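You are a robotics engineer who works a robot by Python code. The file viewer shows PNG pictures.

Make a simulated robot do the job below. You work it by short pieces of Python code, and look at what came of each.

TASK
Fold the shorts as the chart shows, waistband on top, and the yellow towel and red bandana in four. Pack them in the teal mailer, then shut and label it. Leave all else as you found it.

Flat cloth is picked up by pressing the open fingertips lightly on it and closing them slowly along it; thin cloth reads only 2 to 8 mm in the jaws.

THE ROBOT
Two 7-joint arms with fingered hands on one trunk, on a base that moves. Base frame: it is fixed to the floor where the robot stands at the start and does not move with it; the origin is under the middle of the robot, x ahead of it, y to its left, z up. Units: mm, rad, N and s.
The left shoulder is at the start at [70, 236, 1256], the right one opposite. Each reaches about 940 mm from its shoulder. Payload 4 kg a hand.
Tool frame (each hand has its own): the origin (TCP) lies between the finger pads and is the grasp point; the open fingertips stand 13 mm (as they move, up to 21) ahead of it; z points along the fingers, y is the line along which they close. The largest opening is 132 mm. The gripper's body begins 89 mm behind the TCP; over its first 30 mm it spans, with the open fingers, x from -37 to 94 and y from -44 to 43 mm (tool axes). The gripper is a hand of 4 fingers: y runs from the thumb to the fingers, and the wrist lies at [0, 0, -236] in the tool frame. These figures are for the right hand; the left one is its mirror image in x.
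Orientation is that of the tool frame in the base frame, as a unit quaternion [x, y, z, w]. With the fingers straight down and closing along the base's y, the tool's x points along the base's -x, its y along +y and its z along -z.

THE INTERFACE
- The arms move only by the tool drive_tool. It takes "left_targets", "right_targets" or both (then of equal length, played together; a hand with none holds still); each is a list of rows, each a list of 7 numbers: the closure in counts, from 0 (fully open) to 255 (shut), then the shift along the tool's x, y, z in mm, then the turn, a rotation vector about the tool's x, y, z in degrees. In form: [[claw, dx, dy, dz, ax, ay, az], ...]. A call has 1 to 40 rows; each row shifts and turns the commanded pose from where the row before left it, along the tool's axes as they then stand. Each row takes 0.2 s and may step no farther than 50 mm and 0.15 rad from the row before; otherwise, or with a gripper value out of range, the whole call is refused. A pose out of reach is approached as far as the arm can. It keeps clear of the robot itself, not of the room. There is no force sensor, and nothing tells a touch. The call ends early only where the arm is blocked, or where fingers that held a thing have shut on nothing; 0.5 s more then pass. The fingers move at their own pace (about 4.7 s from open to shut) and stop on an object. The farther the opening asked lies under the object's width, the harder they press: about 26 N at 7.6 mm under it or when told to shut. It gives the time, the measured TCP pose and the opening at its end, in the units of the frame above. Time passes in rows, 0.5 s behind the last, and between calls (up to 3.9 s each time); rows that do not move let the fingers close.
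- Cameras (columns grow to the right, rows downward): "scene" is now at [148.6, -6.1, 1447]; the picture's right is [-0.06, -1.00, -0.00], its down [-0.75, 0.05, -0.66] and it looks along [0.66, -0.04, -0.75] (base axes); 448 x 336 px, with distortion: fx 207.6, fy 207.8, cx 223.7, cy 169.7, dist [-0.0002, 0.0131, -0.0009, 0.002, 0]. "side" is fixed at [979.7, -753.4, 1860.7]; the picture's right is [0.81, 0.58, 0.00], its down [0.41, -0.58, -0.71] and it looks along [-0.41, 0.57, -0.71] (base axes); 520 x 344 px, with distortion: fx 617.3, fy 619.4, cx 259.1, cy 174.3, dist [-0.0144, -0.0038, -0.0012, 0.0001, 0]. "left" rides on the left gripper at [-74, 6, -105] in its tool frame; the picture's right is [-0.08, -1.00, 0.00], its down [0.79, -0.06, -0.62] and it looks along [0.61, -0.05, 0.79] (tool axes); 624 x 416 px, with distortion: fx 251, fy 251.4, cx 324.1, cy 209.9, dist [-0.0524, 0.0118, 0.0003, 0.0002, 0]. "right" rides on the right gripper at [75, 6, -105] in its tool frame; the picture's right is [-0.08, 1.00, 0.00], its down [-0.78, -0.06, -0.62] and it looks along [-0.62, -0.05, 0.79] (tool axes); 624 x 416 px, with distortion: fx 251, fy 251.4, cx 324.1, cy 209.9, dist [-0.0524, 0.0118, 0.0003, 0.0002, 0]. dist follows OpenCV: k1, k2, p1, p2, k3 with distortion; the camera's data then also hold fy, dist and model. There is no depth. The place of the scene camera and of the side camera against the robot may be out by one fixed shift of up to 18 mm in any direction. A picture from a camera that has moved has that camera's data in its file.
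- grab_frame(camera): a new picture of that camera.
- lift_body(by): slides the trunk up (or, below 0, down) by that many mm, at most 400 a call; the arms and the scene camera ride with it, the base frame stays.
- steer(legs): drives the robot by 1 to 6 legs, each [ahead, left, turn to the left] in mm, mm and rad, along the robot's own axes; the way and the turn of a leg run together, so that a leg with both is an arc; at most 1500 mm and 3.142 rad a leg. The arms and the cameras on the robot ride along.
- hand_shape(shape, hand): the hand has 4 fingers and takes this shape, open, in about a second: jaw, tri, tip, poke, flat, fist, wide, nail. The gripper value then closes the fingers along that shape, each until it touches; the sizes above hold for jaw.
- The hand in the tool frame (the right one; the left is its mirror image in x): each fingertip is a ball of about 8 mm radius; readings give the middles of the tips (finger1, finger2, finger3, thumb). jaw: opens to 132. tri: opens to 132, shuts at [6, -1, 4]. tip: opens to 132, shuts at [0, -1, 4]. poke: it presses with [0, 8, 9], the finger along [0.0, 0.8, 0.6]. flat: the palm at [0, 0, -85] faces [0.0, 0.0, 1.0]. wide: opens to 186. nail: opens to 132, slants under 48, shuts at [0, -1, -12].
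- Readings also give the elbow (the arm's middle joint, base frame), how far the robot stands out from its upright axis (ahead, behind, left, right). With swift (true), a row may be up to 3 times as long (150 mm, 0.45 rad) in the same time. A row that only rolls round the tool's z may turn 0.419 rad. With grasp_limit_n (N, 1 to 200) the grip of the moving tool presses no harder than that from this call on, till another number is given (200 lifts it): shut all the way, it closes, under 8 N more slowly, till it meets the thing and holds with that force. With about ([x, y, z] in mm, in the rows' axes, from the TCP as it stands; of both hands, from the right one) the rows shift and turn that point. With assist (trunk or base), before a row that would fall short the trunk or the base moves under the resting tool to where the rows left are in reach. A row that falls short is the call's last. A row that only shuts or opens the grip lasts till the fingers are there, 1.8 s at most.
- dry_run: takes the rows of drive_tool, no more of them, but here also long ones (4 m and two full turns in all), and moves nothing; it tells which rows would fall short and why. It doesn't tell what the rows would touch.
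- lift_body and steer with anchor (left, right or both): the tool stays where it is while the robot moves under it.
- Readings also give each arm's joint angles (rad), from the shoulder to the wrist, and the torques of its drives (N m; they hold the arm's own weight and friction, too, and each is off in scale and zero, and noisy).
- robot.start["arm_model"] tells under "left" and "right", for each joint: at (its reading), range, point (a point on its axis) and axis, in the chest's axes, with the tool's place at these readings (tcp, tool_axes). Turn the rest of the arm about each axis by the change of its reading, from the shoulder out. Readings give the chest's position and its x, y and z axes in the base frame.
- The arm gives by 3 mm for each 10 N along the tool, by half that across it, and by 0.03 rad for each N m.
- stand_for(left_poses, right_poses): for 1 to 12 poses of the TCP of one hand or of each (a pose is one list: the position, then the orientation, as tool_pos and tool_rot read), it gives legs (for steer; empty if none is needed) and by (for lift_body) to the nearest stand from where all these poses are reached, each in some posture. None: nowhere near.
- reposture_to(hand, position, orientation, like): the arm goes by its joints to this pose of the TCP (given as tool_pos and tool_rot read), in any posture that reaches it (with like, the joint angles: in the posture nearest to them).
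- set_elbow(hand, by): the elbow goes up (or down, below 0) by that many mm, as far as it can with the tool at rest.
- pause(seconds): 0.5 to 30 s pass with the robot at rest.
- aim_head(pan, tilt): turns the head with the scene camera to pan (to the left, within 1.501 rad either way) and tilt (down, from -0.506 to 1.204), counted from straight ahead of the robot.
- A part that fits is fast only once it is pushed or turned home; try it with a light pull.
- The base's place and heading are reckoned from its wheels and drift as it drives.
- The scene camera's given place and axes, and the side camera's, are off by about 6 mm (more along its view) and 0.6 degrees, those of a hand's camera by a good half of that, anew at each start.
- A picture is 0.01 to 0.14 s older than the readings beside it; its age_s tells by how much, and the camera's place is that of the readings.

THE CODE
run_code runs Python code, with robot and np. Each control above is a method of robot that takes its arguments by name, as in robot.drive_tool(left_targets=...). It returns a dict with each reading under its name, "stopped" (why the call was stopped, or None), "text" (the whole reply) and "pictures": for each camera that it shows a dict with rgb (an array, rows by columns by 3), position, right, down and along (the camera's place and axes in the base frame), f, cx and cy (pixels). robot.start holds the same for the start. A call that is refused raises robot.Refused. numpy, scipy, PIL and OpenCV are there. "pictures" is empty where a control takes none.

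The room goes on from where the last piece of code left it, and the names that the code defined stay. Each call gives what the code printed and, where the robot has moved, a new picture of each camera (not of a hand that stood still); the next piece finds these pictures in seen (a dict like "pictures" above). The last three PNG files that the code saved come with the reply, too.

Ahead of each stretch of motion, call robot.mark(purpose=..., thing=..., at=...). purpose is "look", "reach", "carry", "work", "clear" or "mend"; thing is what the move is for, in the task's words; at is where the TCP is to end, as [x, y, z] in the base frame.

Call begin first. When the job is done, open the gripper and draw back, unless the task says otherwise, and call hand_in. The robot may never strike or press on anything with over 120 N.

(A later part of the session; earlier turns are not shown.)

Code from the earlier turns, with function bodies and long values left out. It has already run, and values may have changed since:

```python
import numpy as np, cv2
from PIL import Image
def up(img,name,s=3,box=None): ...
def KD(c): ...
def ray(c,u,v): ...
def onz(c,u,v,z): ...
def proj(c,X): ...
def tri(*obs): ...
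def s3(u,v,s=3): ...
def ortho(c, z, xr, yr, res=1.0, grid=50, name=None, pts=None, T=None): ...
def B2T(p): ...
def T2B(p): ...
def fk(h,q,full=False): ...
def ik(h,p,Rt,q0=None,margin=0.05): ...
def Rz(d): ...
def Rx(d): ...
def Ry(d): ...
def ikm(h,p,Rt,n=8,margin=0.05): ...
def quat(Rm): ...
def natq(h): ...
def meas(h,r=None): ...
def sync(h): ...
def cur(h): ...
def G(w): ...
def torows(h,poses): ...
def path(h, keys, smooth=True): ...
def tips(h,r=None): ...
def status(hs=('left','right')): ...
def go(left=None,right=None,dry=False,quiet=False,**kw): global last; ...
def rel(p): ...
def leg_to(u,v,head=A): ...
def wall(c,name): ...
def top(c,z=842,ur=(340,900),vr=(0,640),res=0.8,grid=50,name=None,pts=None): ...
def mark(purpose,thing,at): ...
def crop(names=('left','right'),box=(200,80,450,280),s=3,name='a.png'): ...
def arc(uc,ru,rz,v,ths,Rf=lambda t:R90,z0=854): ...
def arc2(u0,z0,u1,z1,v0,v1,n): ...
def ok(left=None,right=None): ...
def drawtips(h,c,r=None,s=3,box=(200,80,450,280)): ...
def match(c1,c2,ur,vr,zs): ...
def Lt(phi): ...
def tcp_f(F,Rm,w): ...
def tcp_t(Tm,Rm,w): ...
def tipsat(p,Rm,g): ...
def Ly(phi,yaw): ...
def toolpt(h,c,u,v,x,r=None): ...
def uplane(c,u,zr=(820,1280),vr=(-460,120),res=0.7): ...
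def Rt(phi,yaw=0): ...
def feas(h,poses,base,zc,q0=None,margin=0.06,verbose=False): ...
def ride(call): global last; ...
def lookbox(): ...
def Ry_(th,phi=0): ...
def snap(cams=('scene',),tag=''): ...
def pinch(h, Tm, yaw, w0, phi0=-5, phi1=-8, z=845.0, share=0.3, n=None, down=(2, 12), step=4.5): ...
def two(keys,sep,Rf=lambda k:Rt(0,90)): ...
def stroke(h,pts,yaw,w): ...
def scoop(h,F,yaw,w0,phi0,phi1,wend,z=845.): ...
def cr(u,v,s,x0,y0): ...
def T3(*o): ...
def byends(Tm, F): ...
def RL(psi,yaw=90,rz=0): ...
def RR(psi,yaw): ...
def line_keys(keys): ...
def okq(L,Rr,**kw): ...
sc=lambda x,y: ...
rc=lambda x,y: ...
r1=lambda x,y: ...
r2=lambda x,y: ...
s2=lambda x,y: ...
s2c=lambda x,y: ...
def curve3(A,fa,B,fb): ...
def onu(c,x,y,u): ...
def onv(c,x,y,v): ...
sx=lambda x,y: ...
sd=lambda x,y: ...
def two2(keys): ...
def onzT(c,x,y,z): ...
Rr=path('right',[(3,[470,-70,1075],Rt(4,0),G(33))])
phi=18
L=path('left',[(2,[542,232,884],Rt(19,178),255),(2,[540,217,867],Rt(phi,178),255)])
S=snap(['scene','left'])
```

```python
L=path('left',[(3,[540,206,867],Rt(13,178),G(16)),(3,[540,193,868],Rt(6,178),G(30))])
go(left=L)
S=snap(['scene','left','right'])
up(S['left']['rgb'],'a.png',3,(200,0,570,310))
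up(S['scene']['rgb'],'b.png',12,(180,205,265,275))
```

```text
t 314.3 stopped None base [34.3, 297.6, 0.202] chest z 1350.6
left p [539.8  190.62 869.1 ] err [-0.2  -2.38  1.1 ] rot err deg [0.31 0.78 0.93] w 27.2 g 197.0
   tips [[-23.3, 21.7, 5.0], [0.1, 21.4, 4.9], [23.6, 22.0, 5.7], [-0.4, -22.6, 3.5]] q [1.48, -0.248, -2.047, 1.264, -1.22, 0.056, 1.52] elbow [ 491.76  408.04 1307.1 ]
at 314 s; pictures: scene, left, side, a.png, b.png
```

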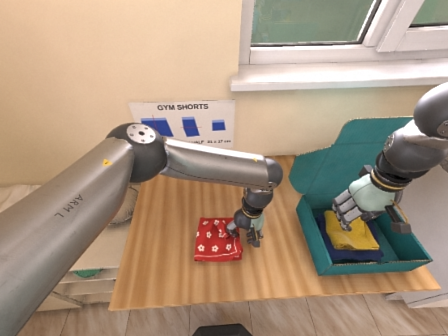

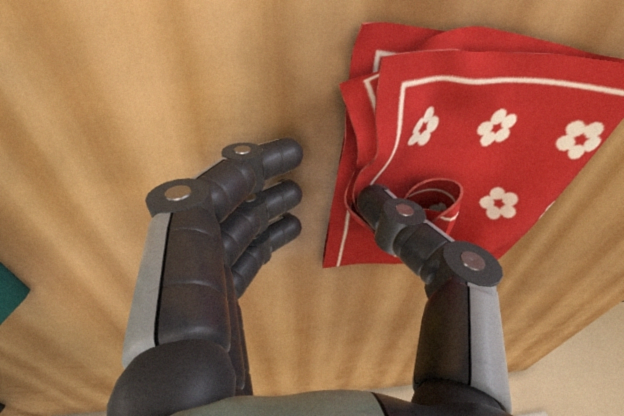

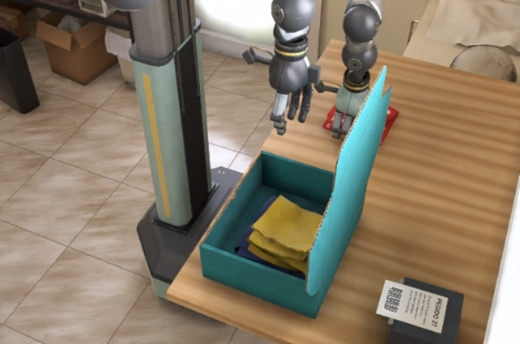

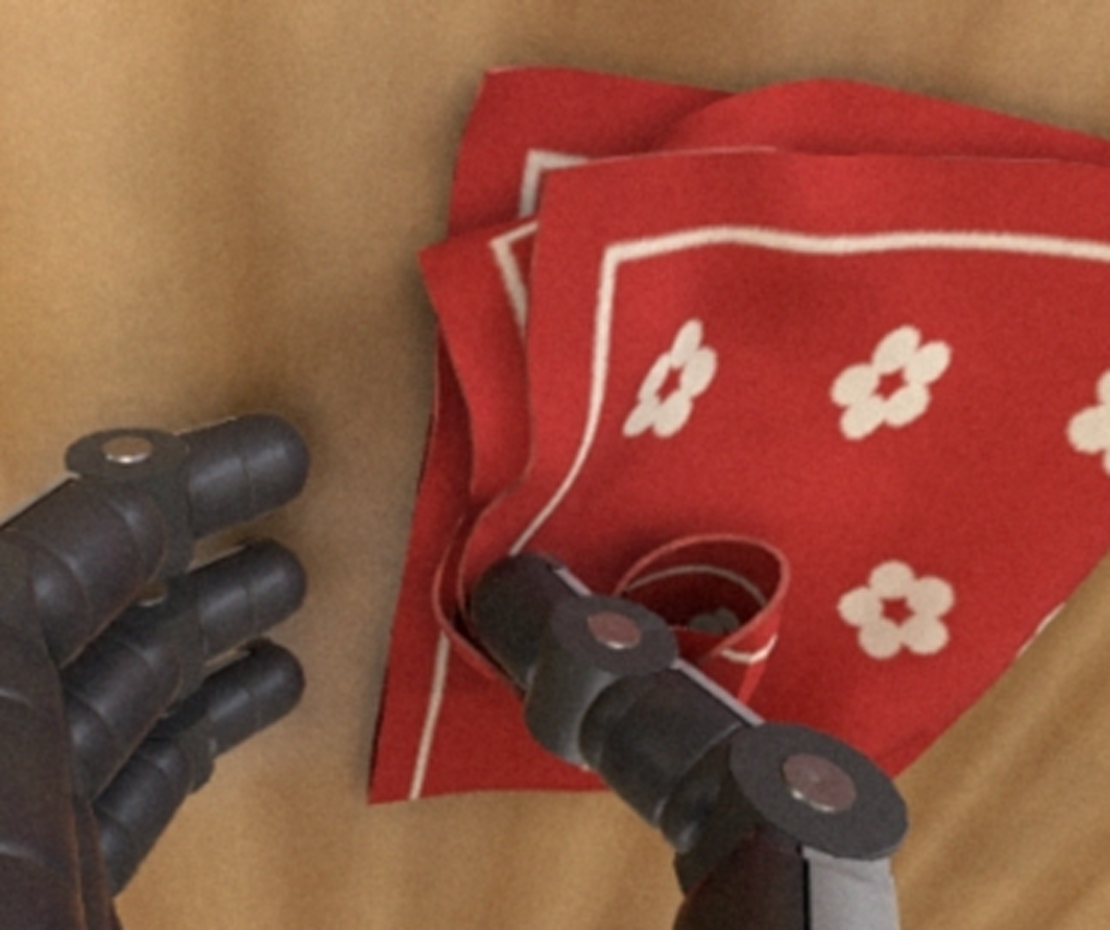

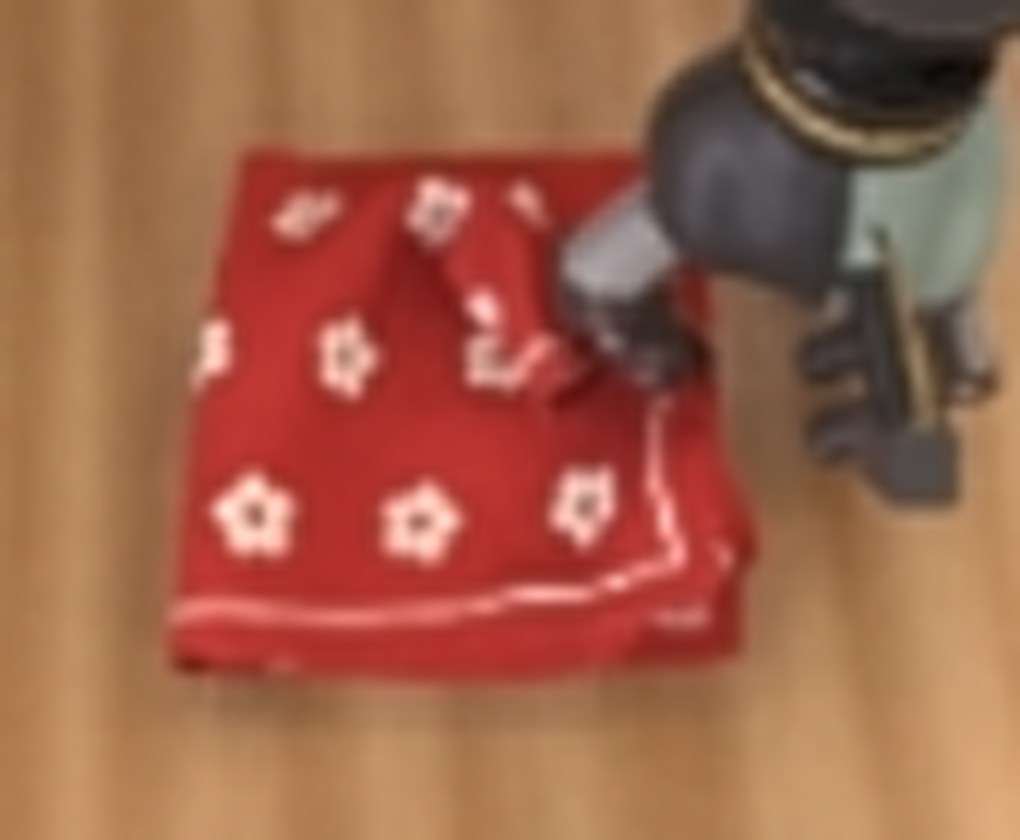

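```python
lc=lambda x,y:(S['left'],200+x/3-.5,y/3-.5)
sx=lambda x,y:(S['scene'],180+x/12-.5+2.5,205+y/12-.5+1)
print('tip',T3(lc(765,545),sx(555,405)),T3(lc(785,590),sx(530,400)),T3(lc(740,655),sx(520,370)))
print('flower',T3(lc(893,610),sx(345,358)),T3(lc(888,385),sx(420,520)),T3(lc(672,380),sx(583,505)),T3(lc(612,255),sx(678,560)))
print(onzT(*sx(405,235),852),onzT(*sx(243,155),845),onzT(*sx(172,665),845),onzT(*sx(740,655),843))
print(tips('left'))
p,Rm=meas('left')[:2]
print((proj(S['scene'],T2B(p+Rm@np.array([0,-22.6,3.5])))-[180,205]+.5)*12)
up(S['side']['rgb'],'b.png',12,(315,90,405,160))
up(S['right']['rgb'],'c.png',8,(504,50,624,200))
```

```text
tip (array([520.77, 245.3 , 885.05]), [0.1, 0.1]) (array([525.26, 251.19, 885.75]), [2.9, 2.9]) (array([537.97, 251.72, 882.34]), [5.6, 5.6])
flower (array([551.26, 302.59, 858.53]), [1.7, 1.7]) (array([506.19, 283.66, 850.72]), [1.3, 1.3]) (array([505.27, 238.51, 855.97]), [1.0, 1.0]) (array([483.12, 216.  , 873.2 ]), [1.6, 1.6])
[589.7 284.5 852. ] [623.1 333.6 845. ] [472.2 351.9 845. ] [466.  198.9 843. ]
[[516.02 170.03 862.07]
 [539.42 169.89 861.88]
 [562.89 168.94 860.7 ]
 [539.82 213.47 868.1 ]]
[[691.23 367.96]]
Traceback (most recent call last):
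  File "code124", line 9, in <module>
    up(S['side']['rgb'],'b.png',12,(315,90,405,160))
       ~^^^^^^^^
KeyError: 'side'
at 314 s; pictures: none, as the robot has not moved
```

```python
L=stroke('left',[(552,214,864,2),(568,214,861,-2),(584,212,860,-5),(598,207,859,-6),(608,198,859,-6),(613,186,861,-6),(610,186,885,-6),(600,205,925,-4),(585,235,960,0)],178,30)
m,t=okq(L,None);print(m,t)
if t[0].startswith('every'):
    mark('work','red bandana',L[5][0])
    go(left=L)
    S=snap(['scene','left','right','side'])
    up(S['left']['rgb'],'a.png',3,(200,0,570,310))
    up(S['scene']['rgb'],'b.png',12,(180,205,265,275))
```

```text
[(np.float64(47.1), np.float64(4.0))] ['every row is in reach']
t 317.2 stopped None base [34.3, 297.5, 0.202] chest z 1349.5
left p [584.04 209.67 963.7 ] err [-0.11 -0.84  0.2 ] rot err deg [0.07 0.57 0.75] w 29.3 g 197.0
   tips [[-22.9, 22.6, 5.0], [0.0, 22.9, 5.3], [23.0, 22.6, 5.2], [0.6, -24.9, 3.6]] q [1.66, -0.061, -1.925, 1.428, -1.227, 0.145, 1.478] elbow [ 508.82  469.65 1369.1 ]
at 317 s; pictures: scene, left, side, a.png, b.png
```

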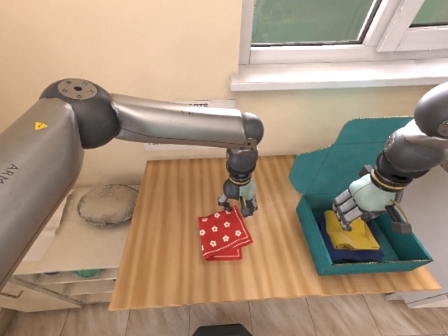

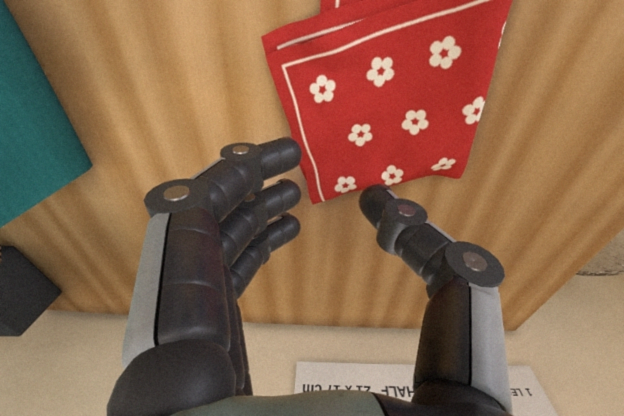

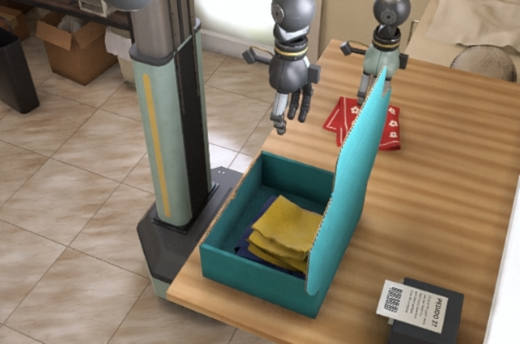

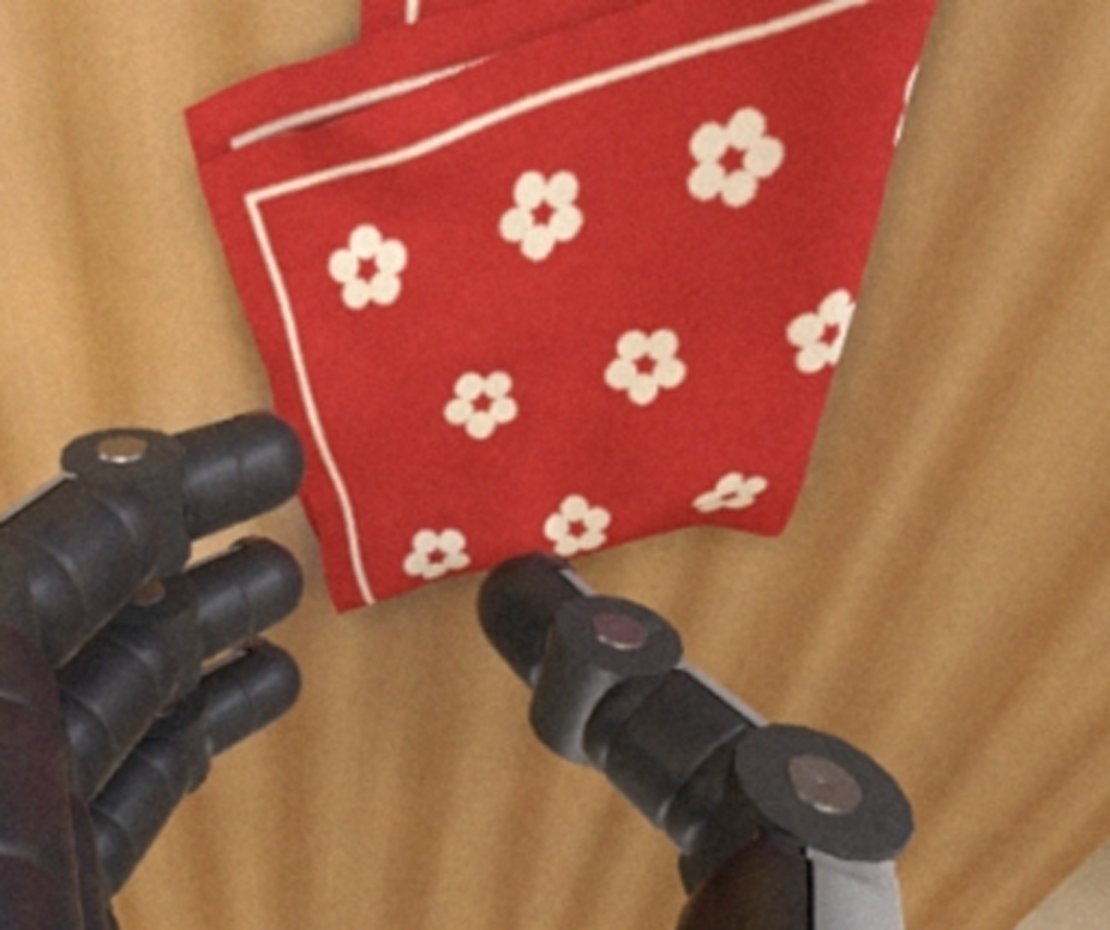

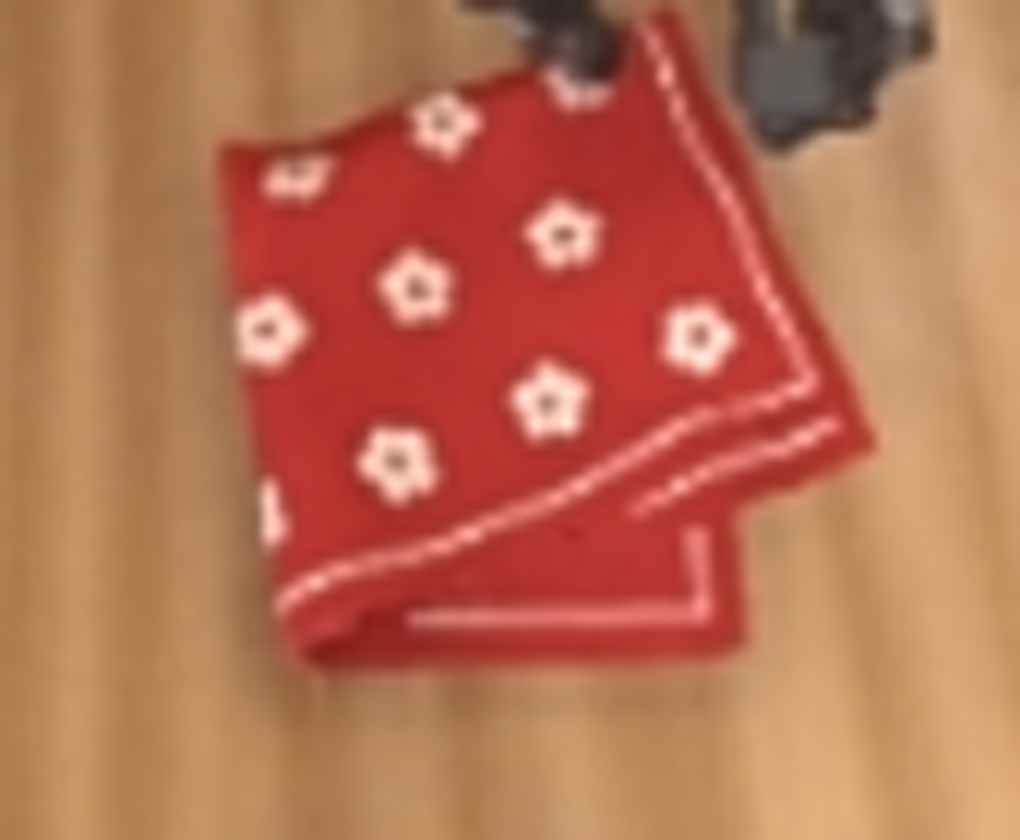

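```python
a=top(S['left'],844,(440,700),(130,380),0.4,20);b=top(dict(S['scene'],cx=S['scene']['cx']-2.2,cy=S['scene']['cy']-0.8),844,(440,700),(130,380),0.4,20)
Image.fromarray(np.hstack([a,b])).save('a.png')
lc=lambda x,y:(S['left'],200+x/3-.5,y/3-.5)
for n,p in dict(l3near=(185,110),l4near=(200,160),far=(340,612),mid=(275,390),foldfar=(783,535),bot=(362,40)).items(): print(n,onzT(*lc(*p),843))
up(S['right']['rgb'],'c.png',8,(504,50,624,200))
up(S['side']['rgb'],'b.png',12,(315,90,405,160))
```

```text
l3near [522.4 156.  843. ]
l4near [533.4 158.9 843. ]
far [676.9 198.1 843. ]
mid [593.9 176.7 843. ]
foldfar [634.9 352.6 843. ]
bot [505.8 200.1 843. ]
at 317 s; pictures: a.png, c.png, b.png
```

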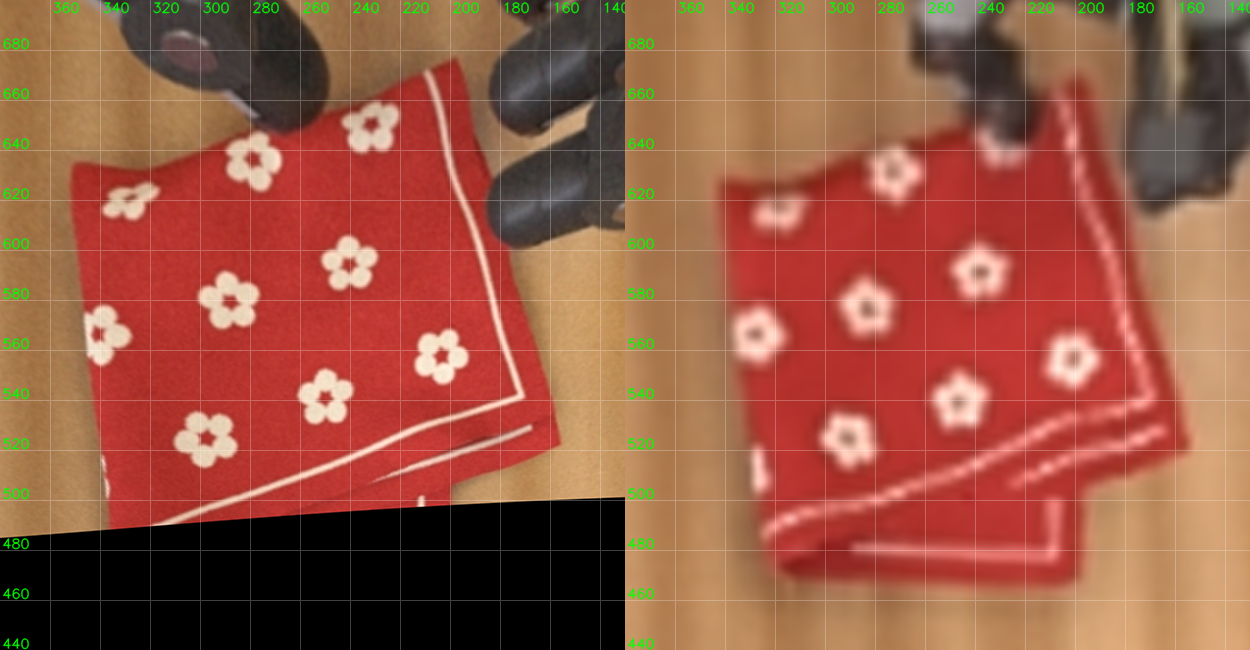

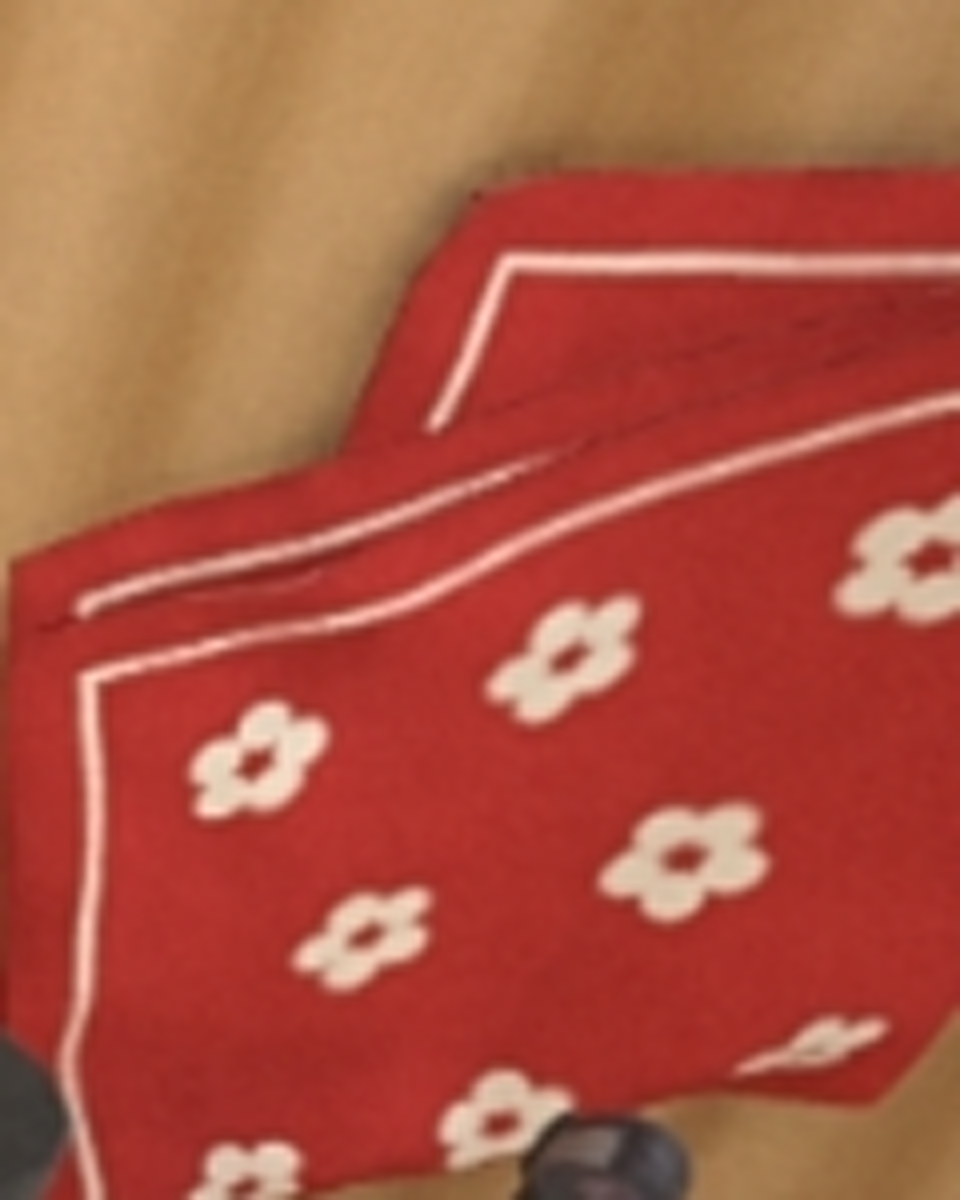

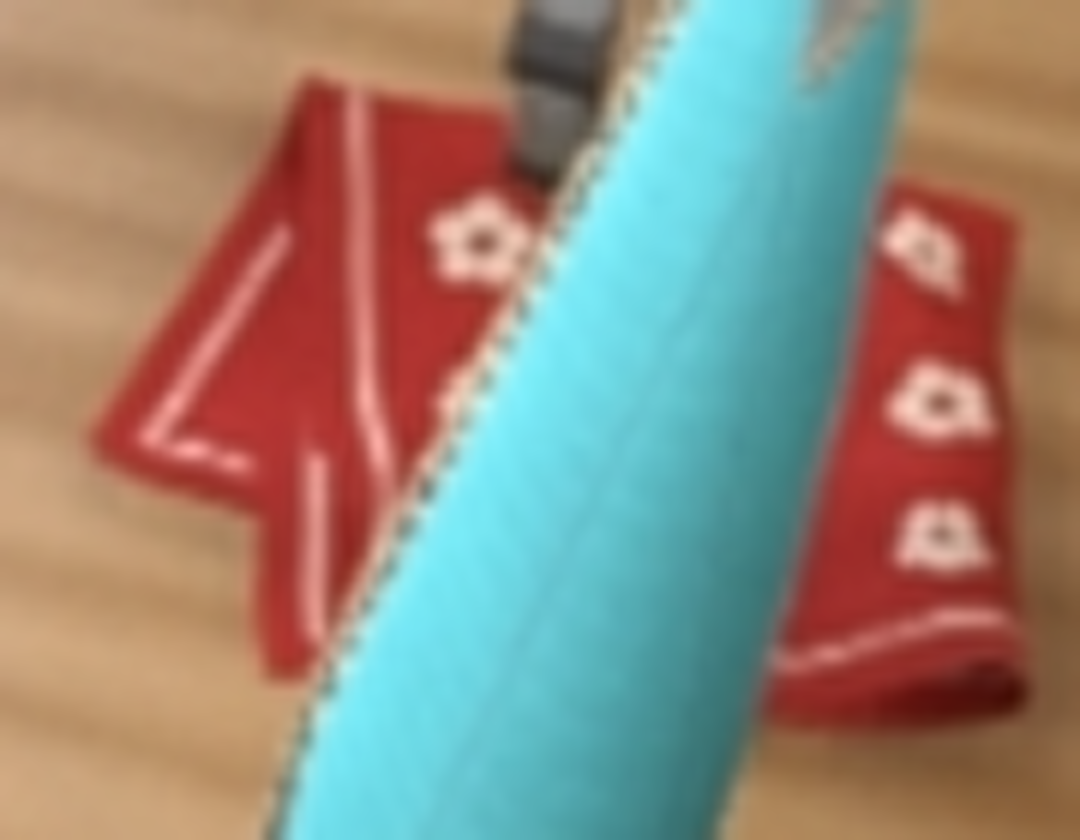

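```python
piv=np.array([628,347.]);F0=np.array([566.5,175.0])
def fpose(a,z,w=60,phi=10,dv=2):
    c,s=np.cos(np.radians(a)),np.sin(np.radians(a));d=F0-piv;F=piv+np.array([c*d[0]-s*d[1],s*d[0]+c*d[1]])
    Rm=Rt(phi,195.7+a);return (tcp_f([F[0],F[1]+dv,z],Rm,w),Rm,G(w))
h0=fpose(0,875)
L=path('left',[(5,h0[0],h0[1],G(60))])+[fpose(0,860),fpose(0,851),fpose(0,846.5)]
m,t=okq(L+[fpose(-a,846.5) for a in np.arange(2,19,2)],None);print(m,t)
if t[0].startswith('every'):
    mark('mend','red bandana',L[-1][0])
    go(left=L+[fpose(-a,846.5) for a in (1.5,3.5,6,8.5,11)])
    print(tips('left'))
    S=snap(['scene','left'])
    up(S['left']['rgb'],'a.png',3,(200,0,570,310))
    up(S['scene']['rgb'],'b.png',12,(180,205,265,275))
```

```text
[(np.float64(16.3), np.float64(4.1))] ['every row is in reach']
t 320.2 stopped None base [34.3, 297.5, 0.202] chest z 1350.6
left p [531.22 225.31 861.8 ] err [-0.56 -3.51  3.69] rot err deg [-0.46  0.33  1.19] w 59.9 g 139.0
   tips [[-22.8, 38.5, 5.4], [-0.2, 39.0, 4.5], [23.4, 39.5, 4.4], [-0.3, -39.7, 4.2]] q [1.482, -0.208, -2.077, 1.328, -1.241, 0.049, 1.662] elbow [ 495.82  421.6  1305.8 ]
[[512.26 186.09 850.22]
 [534.82 187.77 850.88]
 [558.34 189.68 850.74]
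 [526.85 264.91 864.26]]
at 320 s; pictures: scene, left, side, a.png, b.png
```

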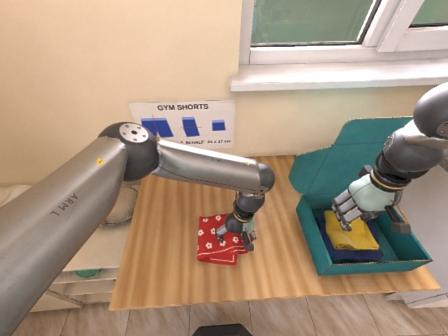

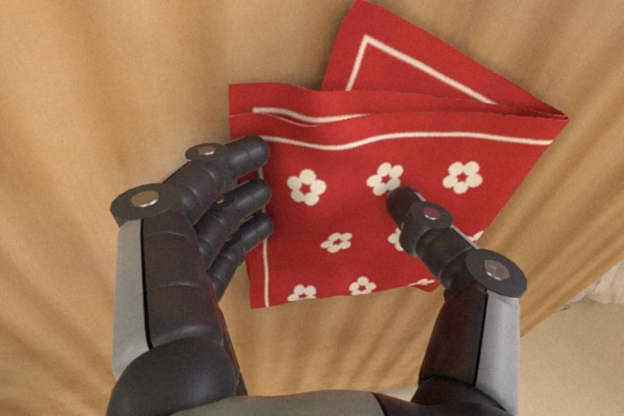

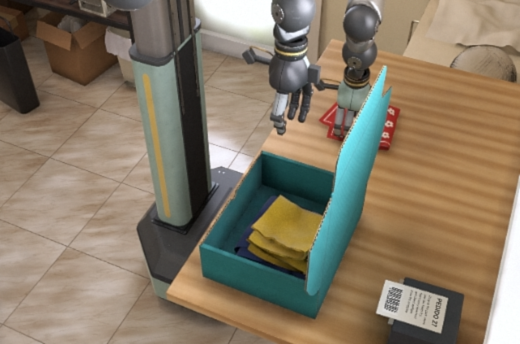

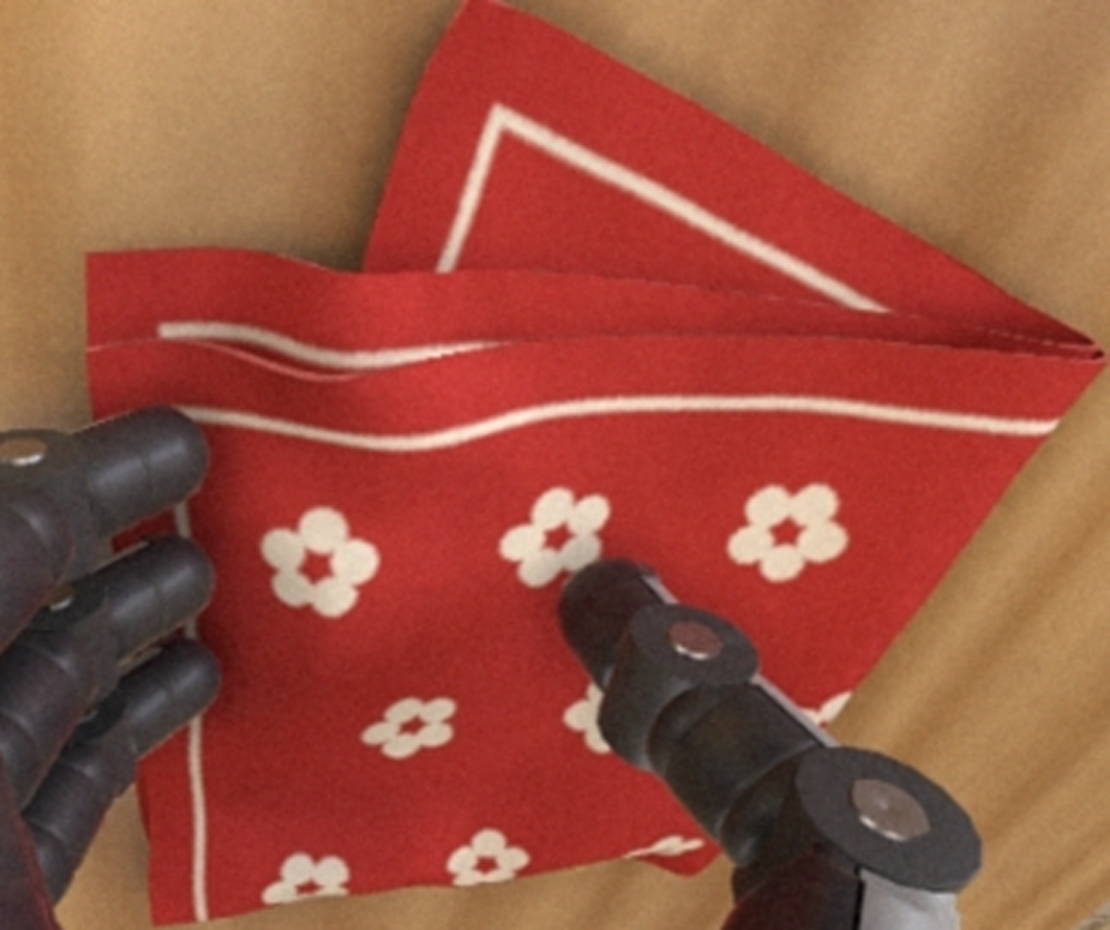

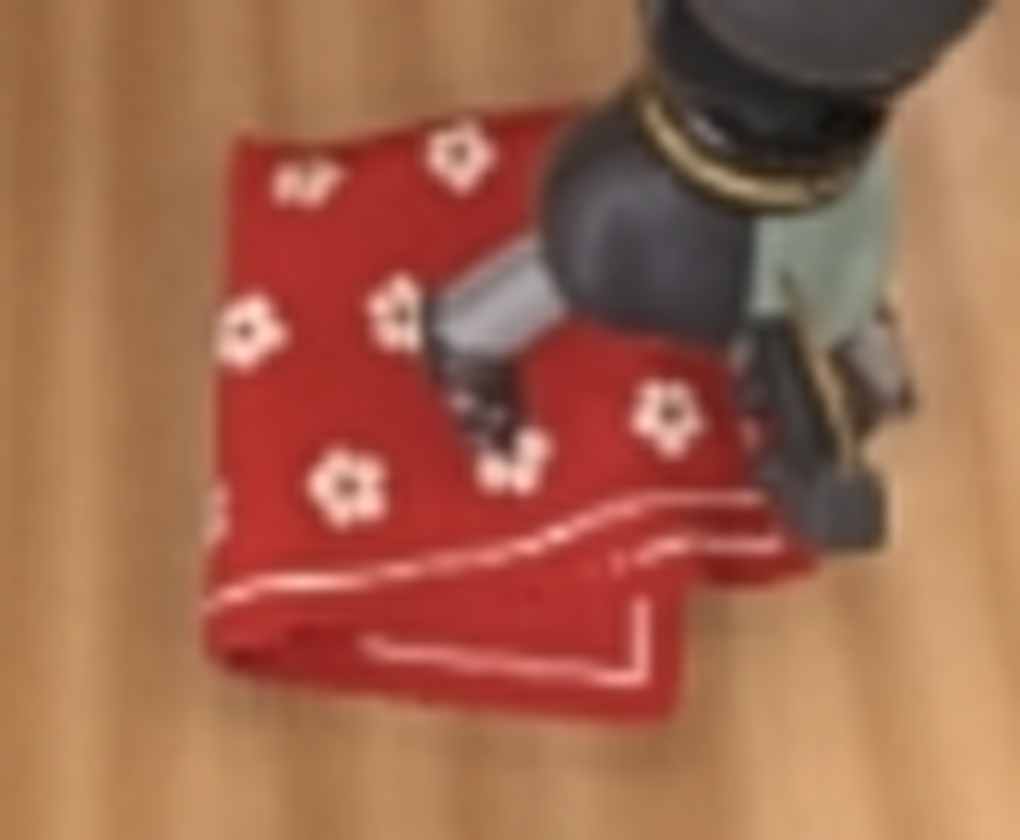

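```python
a=top(S['left'],844,(420,680),(130,380),0.4,20);b=top(dict(S['scene'],cx=S['scene']['cx']-2.2,cy=S['scene']['cy']-0.8),844,(420,680),(130,380),0.4,20)
Image.fromarray(np.hstack([a,b])).save('a.png')
lc=lambda x,y:(S['left'],200+x/3-.5,y/3-.5)
for n,p in dict(l3near=(87,254),l4near=(87,350),far=(152,925),foldfar=(700,875),foldnear=(1103,358),botc=(470,0),bot=(362,272),botedge=(800,170),botedge2=(950,255),l3edge=(800,298)).items(): print(n,onzT(*lc(*p),844))
```

```text
l3near [487.8 177.1 844. ]
l4near [501.6 176.5 844. ]
far [659.1 184.4 844. ]
foldfar [647.4 354.8 844. ]
foldnear [477.2 367.1 844. ]
botc [449.9 225.4 844. ]
bot [484.9 216.7 844. ]
botedge [459.6 282.4 844. ]
botedge2 [466.2 318.1 844. ]
l3edge [477.5 292.6 844. ]
at 320 s; pictures: a.png
```

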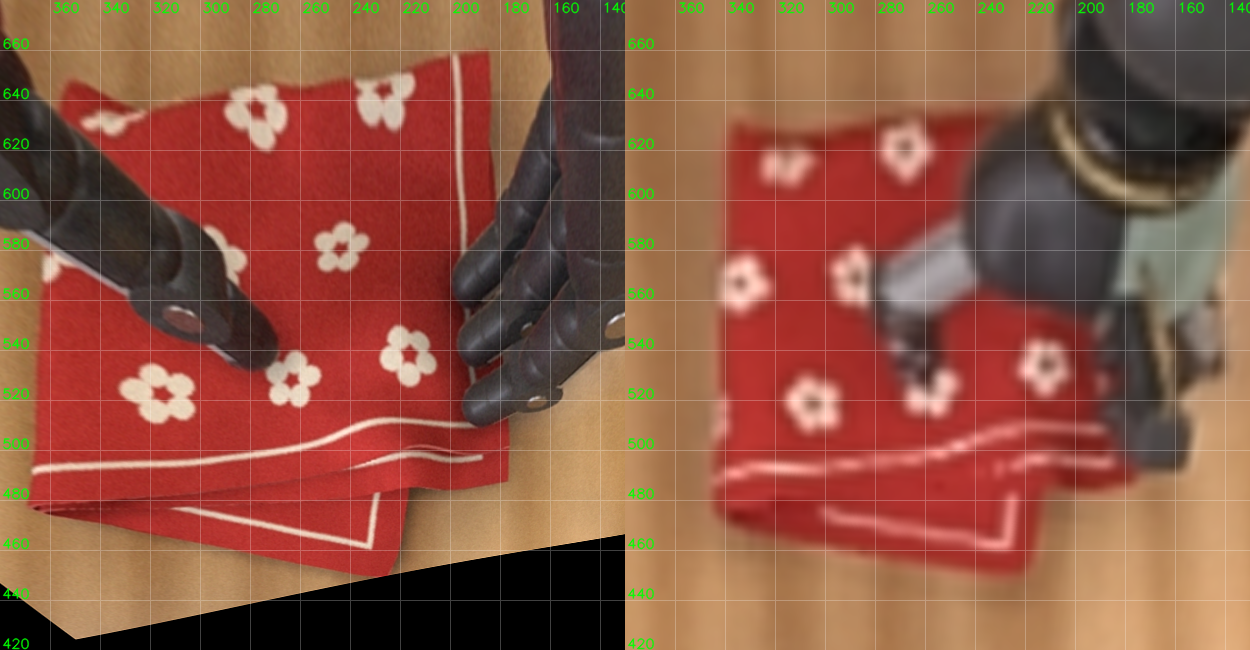

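```python
def twopt(Tc,Ff,lat=5):
    # thumb centre at Tc, far finger (tool x=+23) centre at Ff; returns pose and opening
    Tc=np.array(Tc,float);Ff=np.array(Ff,float);d=Ff-Tc;Lh=np.linalg.norm(d);s=np.sqrt(Lh**2-23**2-1.2**2);w=s-18.5
    loc=np.array([23,s,1.2])
    from scipy.optimize import least_squares
    f=lambda x:(Rt(x[0],x[1])@Ry(-lat)@loc-d)
    x=least_squares(f,[0,185]).x;Rm=Rt(x[0],x[1])@Ry(-lat)
    return (tcp_t(Tc,Rm,w),Rm,G(w)),w,x
off=np.array([1.0,2.5,0])
Tc=np.array([461.5,267,848.5])+off;Fa=np.array([512,183.5,848.])+off;Fb=np.array([477,219.,851.5])+off
q,w,x=twopt(Tc,Fa);print(w,x,[ (q[0]+q[1]@np.array(t)).round(1) for t in ([-23,w/2+9,4.8],[0,w/2+9,4.8],[23,w/2+9,4.8],[0,-w/2-9.5,3.6])])
q2,w2,x2=twopt(Tc,Fb);print(w2,x2,[ (q2[0]+q2[1]@np.array(t)).round(1) for t in ([-23,w2/2+9,4.8],[0,w2/2+9,4.8],[23,w2/2+9,4.8],[0,-w2/2-9.5,3.6])])
p,Rm,g=cur('left')
up_=np.array([0,0,1.])
L1=path('left',[(1,p+10*up_,None,None),(1,p+[-6,0,20],None,G(64)),(3,q[0]+18*up_,q[1],q[2]),(1,q[0]+7*up_,None,None),(1,q[0],None,None)])
L2=[]
for s in np.linspace(0.08,1,11):
    F=Fa+(Fb-Fa)*s;F[2]=848+3.5*np.clip((s-0.6)/0.35,0,1);F[1]-=5*np.sin(np.pi*s)
    L2.append(twopt(Tc,F)[0])
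print(okq(L1+L2,None))
```

```text
76.3277912850447 [ -1.63 197.65] [array([469.3, 172.2, 851.9]), array([491.1, 179.1, 849.9]), array([513. , 186. , 847.9]), array([462.5, 269.5, 848.4])]
26.475660084094372 [ -7.88 171.01] [array([432.8, 229.2, 855.4]), array([455.4, 225.3, 853.4]), array([478. , 221.5, 851.4]), array([462.5, 269.5, 848.4])]
([(np.float64(21.8), np.float64(6.1))], ['every row is in reach'])
at 320 s; pictures: scene, side
```

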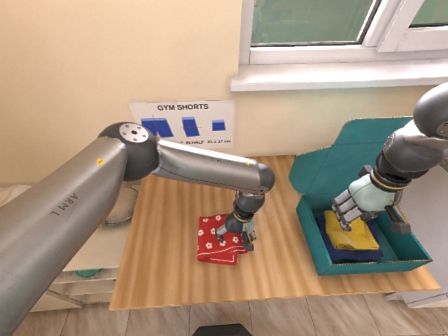

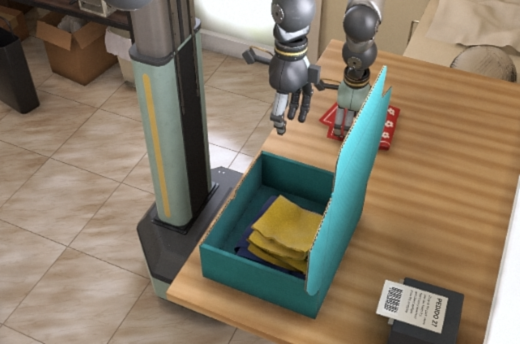

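```python
q,w,x=twopt(Tc,Fa,8)
L1=path('left',[(1,p+10*up_,None,None),(1,p+[-6,0,20],None,G(64)),(3,q[0]+18*up_,q[1],q[2]),(1,q[0]+7*up_,None,None),(1,q[0],None,None)])
mark('mend','red bandana',q[0])
go(left=L1)
print(tips('left'))
S=snap(['scene','left'])
up(S['left']['rgb'],'a.png',3,(200,40,570,350))
Image.fromarray(top(S['left'],844,(420,680),(130,380),0.3,20,pts=None)).save('b.png')
```

```text
t 322.1 stopped None base [34.3, 297.5, 0.202] chest z 1351.5
left p [475.48 221.12 857.  ] err [-1.97 -3.31  3.08] rot err deg [0.1  0.59 1.03] w 76.5 g 108.0
   tips [[-23.4, 45.4, 5.6], [0.2, 46.0, 5.3], [23.2, 45.8, 5.6], [0.9, -48.0, 4.1]] q [1.4, 0.045, -1.965, 1.614, -1.091, -0.059, 1.881] elbow [ 505.46  507.34 1280.9 ]
[[467.45 170.37 856.57]
 [489.82 177.24 853.39]
 [511.28 184.62 849.68]
 [460.32 266.47 851.08]]
at 322 s; pictures: scene, left, side, a.png, b.png
```

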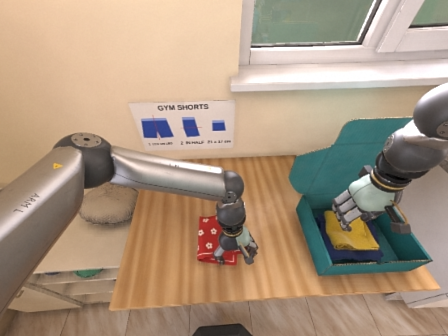

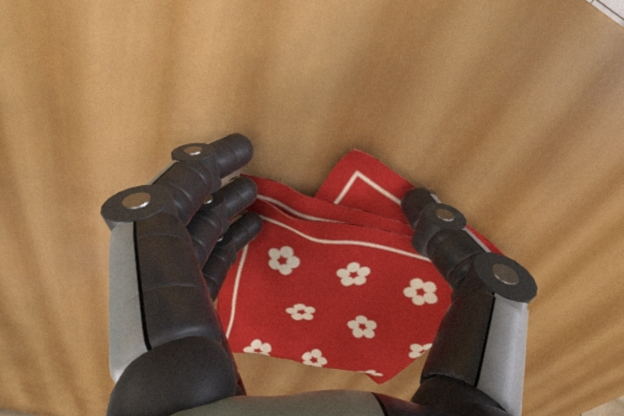

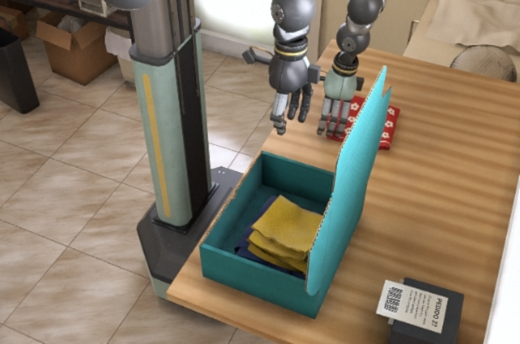

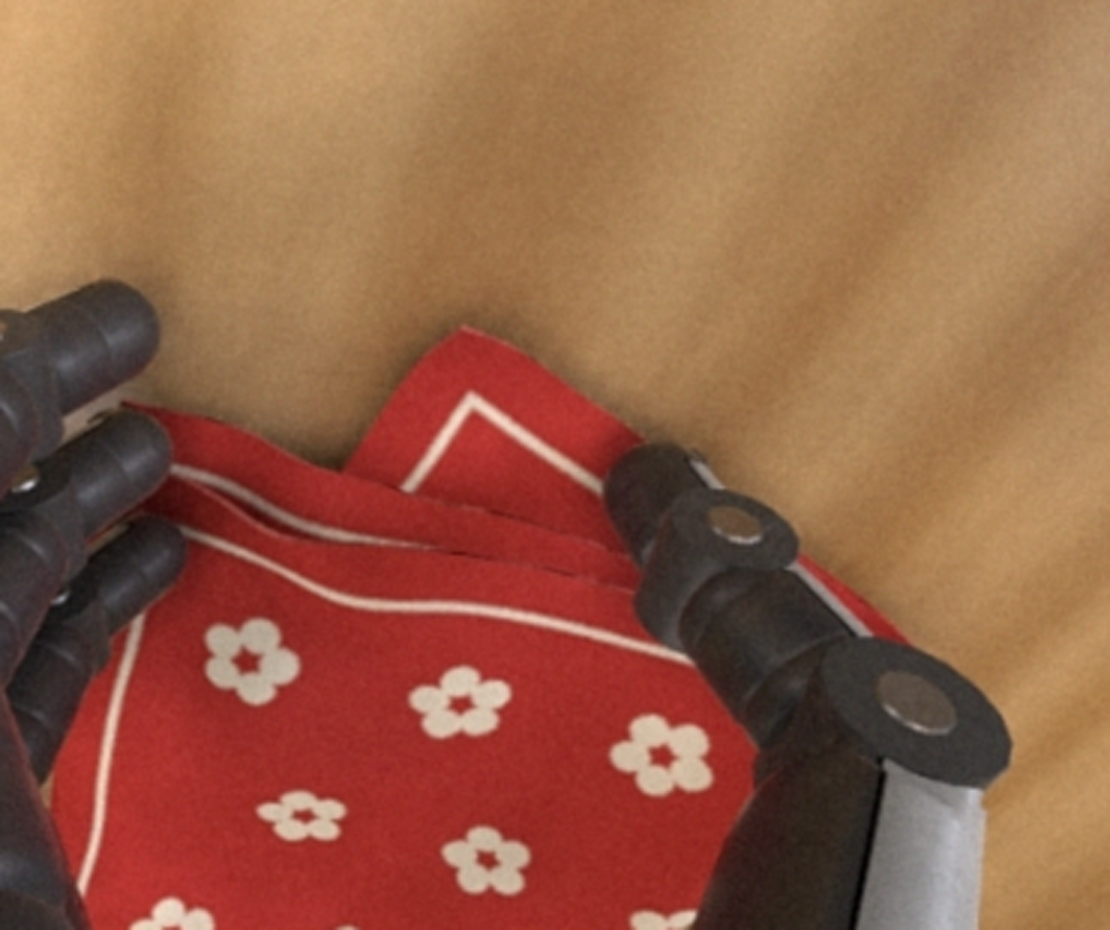

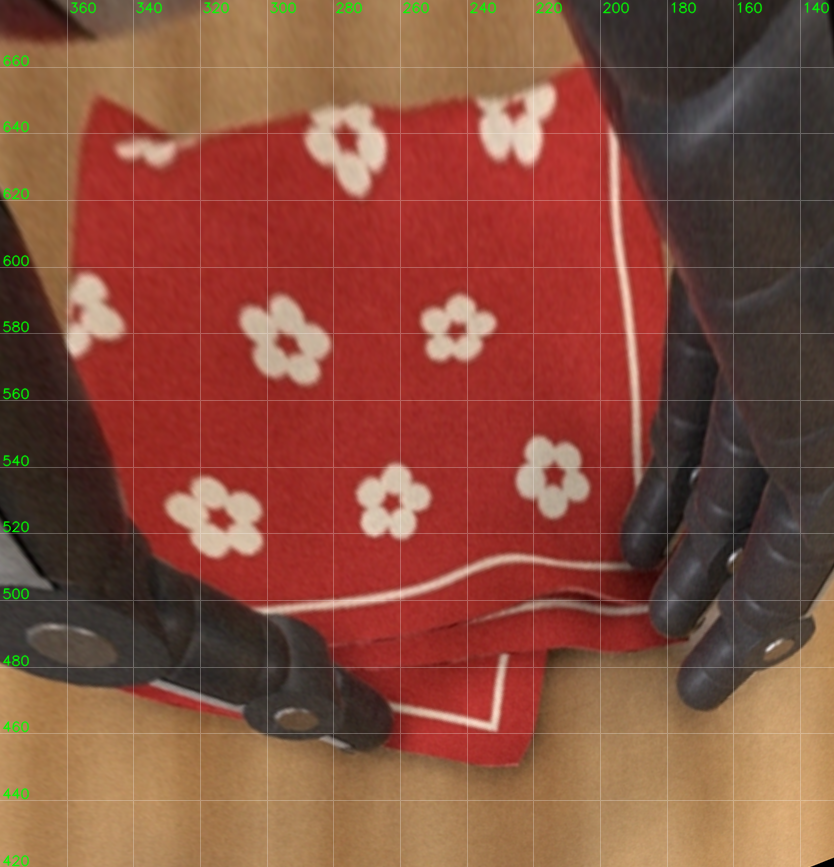

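```python
Tc[2]=847.0
def Fs(s):
    F=Fa+(Fb-Fa)*s;F[2]=848.7+3.0*np.clip((s-0.6)/0.35,0,1);F[1]-=5*np.sin(np.pi*s);return F
L2=[twopt(Tc,Fs(s),8)[0] for s in (0,0.08,0.18,0.28,0.38,0.48,0.58)]
go(left=L2)
print(tips('left'))
S=snap(['scene','left'])
up(S['left']['rgb'],'a.png',3,(200,40,570,350))
Image.fromarray(top(S['left'],844,(420,680),(130,380),0.3,20,pts=None)).save('b.png')
```

```text
t 324.0 stopped None base [34.3, 297.5, 0.202] chest z 1350.5
left p [464.79 230.09 857.4 ] err [-2.03 -4.58  3.89] rot err deg [0.04 0.74 1.17] w 50.6 g 154.0
   tips [[-23.6, 33.7, 6.0], [-0.3, 34.7, 4.1], [22.7, 33.9, 4.4], [0.1, -32.5, 3.0]] q [1.433, 0.077, -2.011, 1.686, -1.028, -0.051, 1.712] elbow [ 507.99  518.96 1290.  ]
[[445.18 193.44 857.88]
 [468.44 195.36 856.32]
 [490.87 198.8  852.47]
 [460.24 261.91 851.71]]
at 324 s; pictures: scene, left, side, a.png, b.png
```

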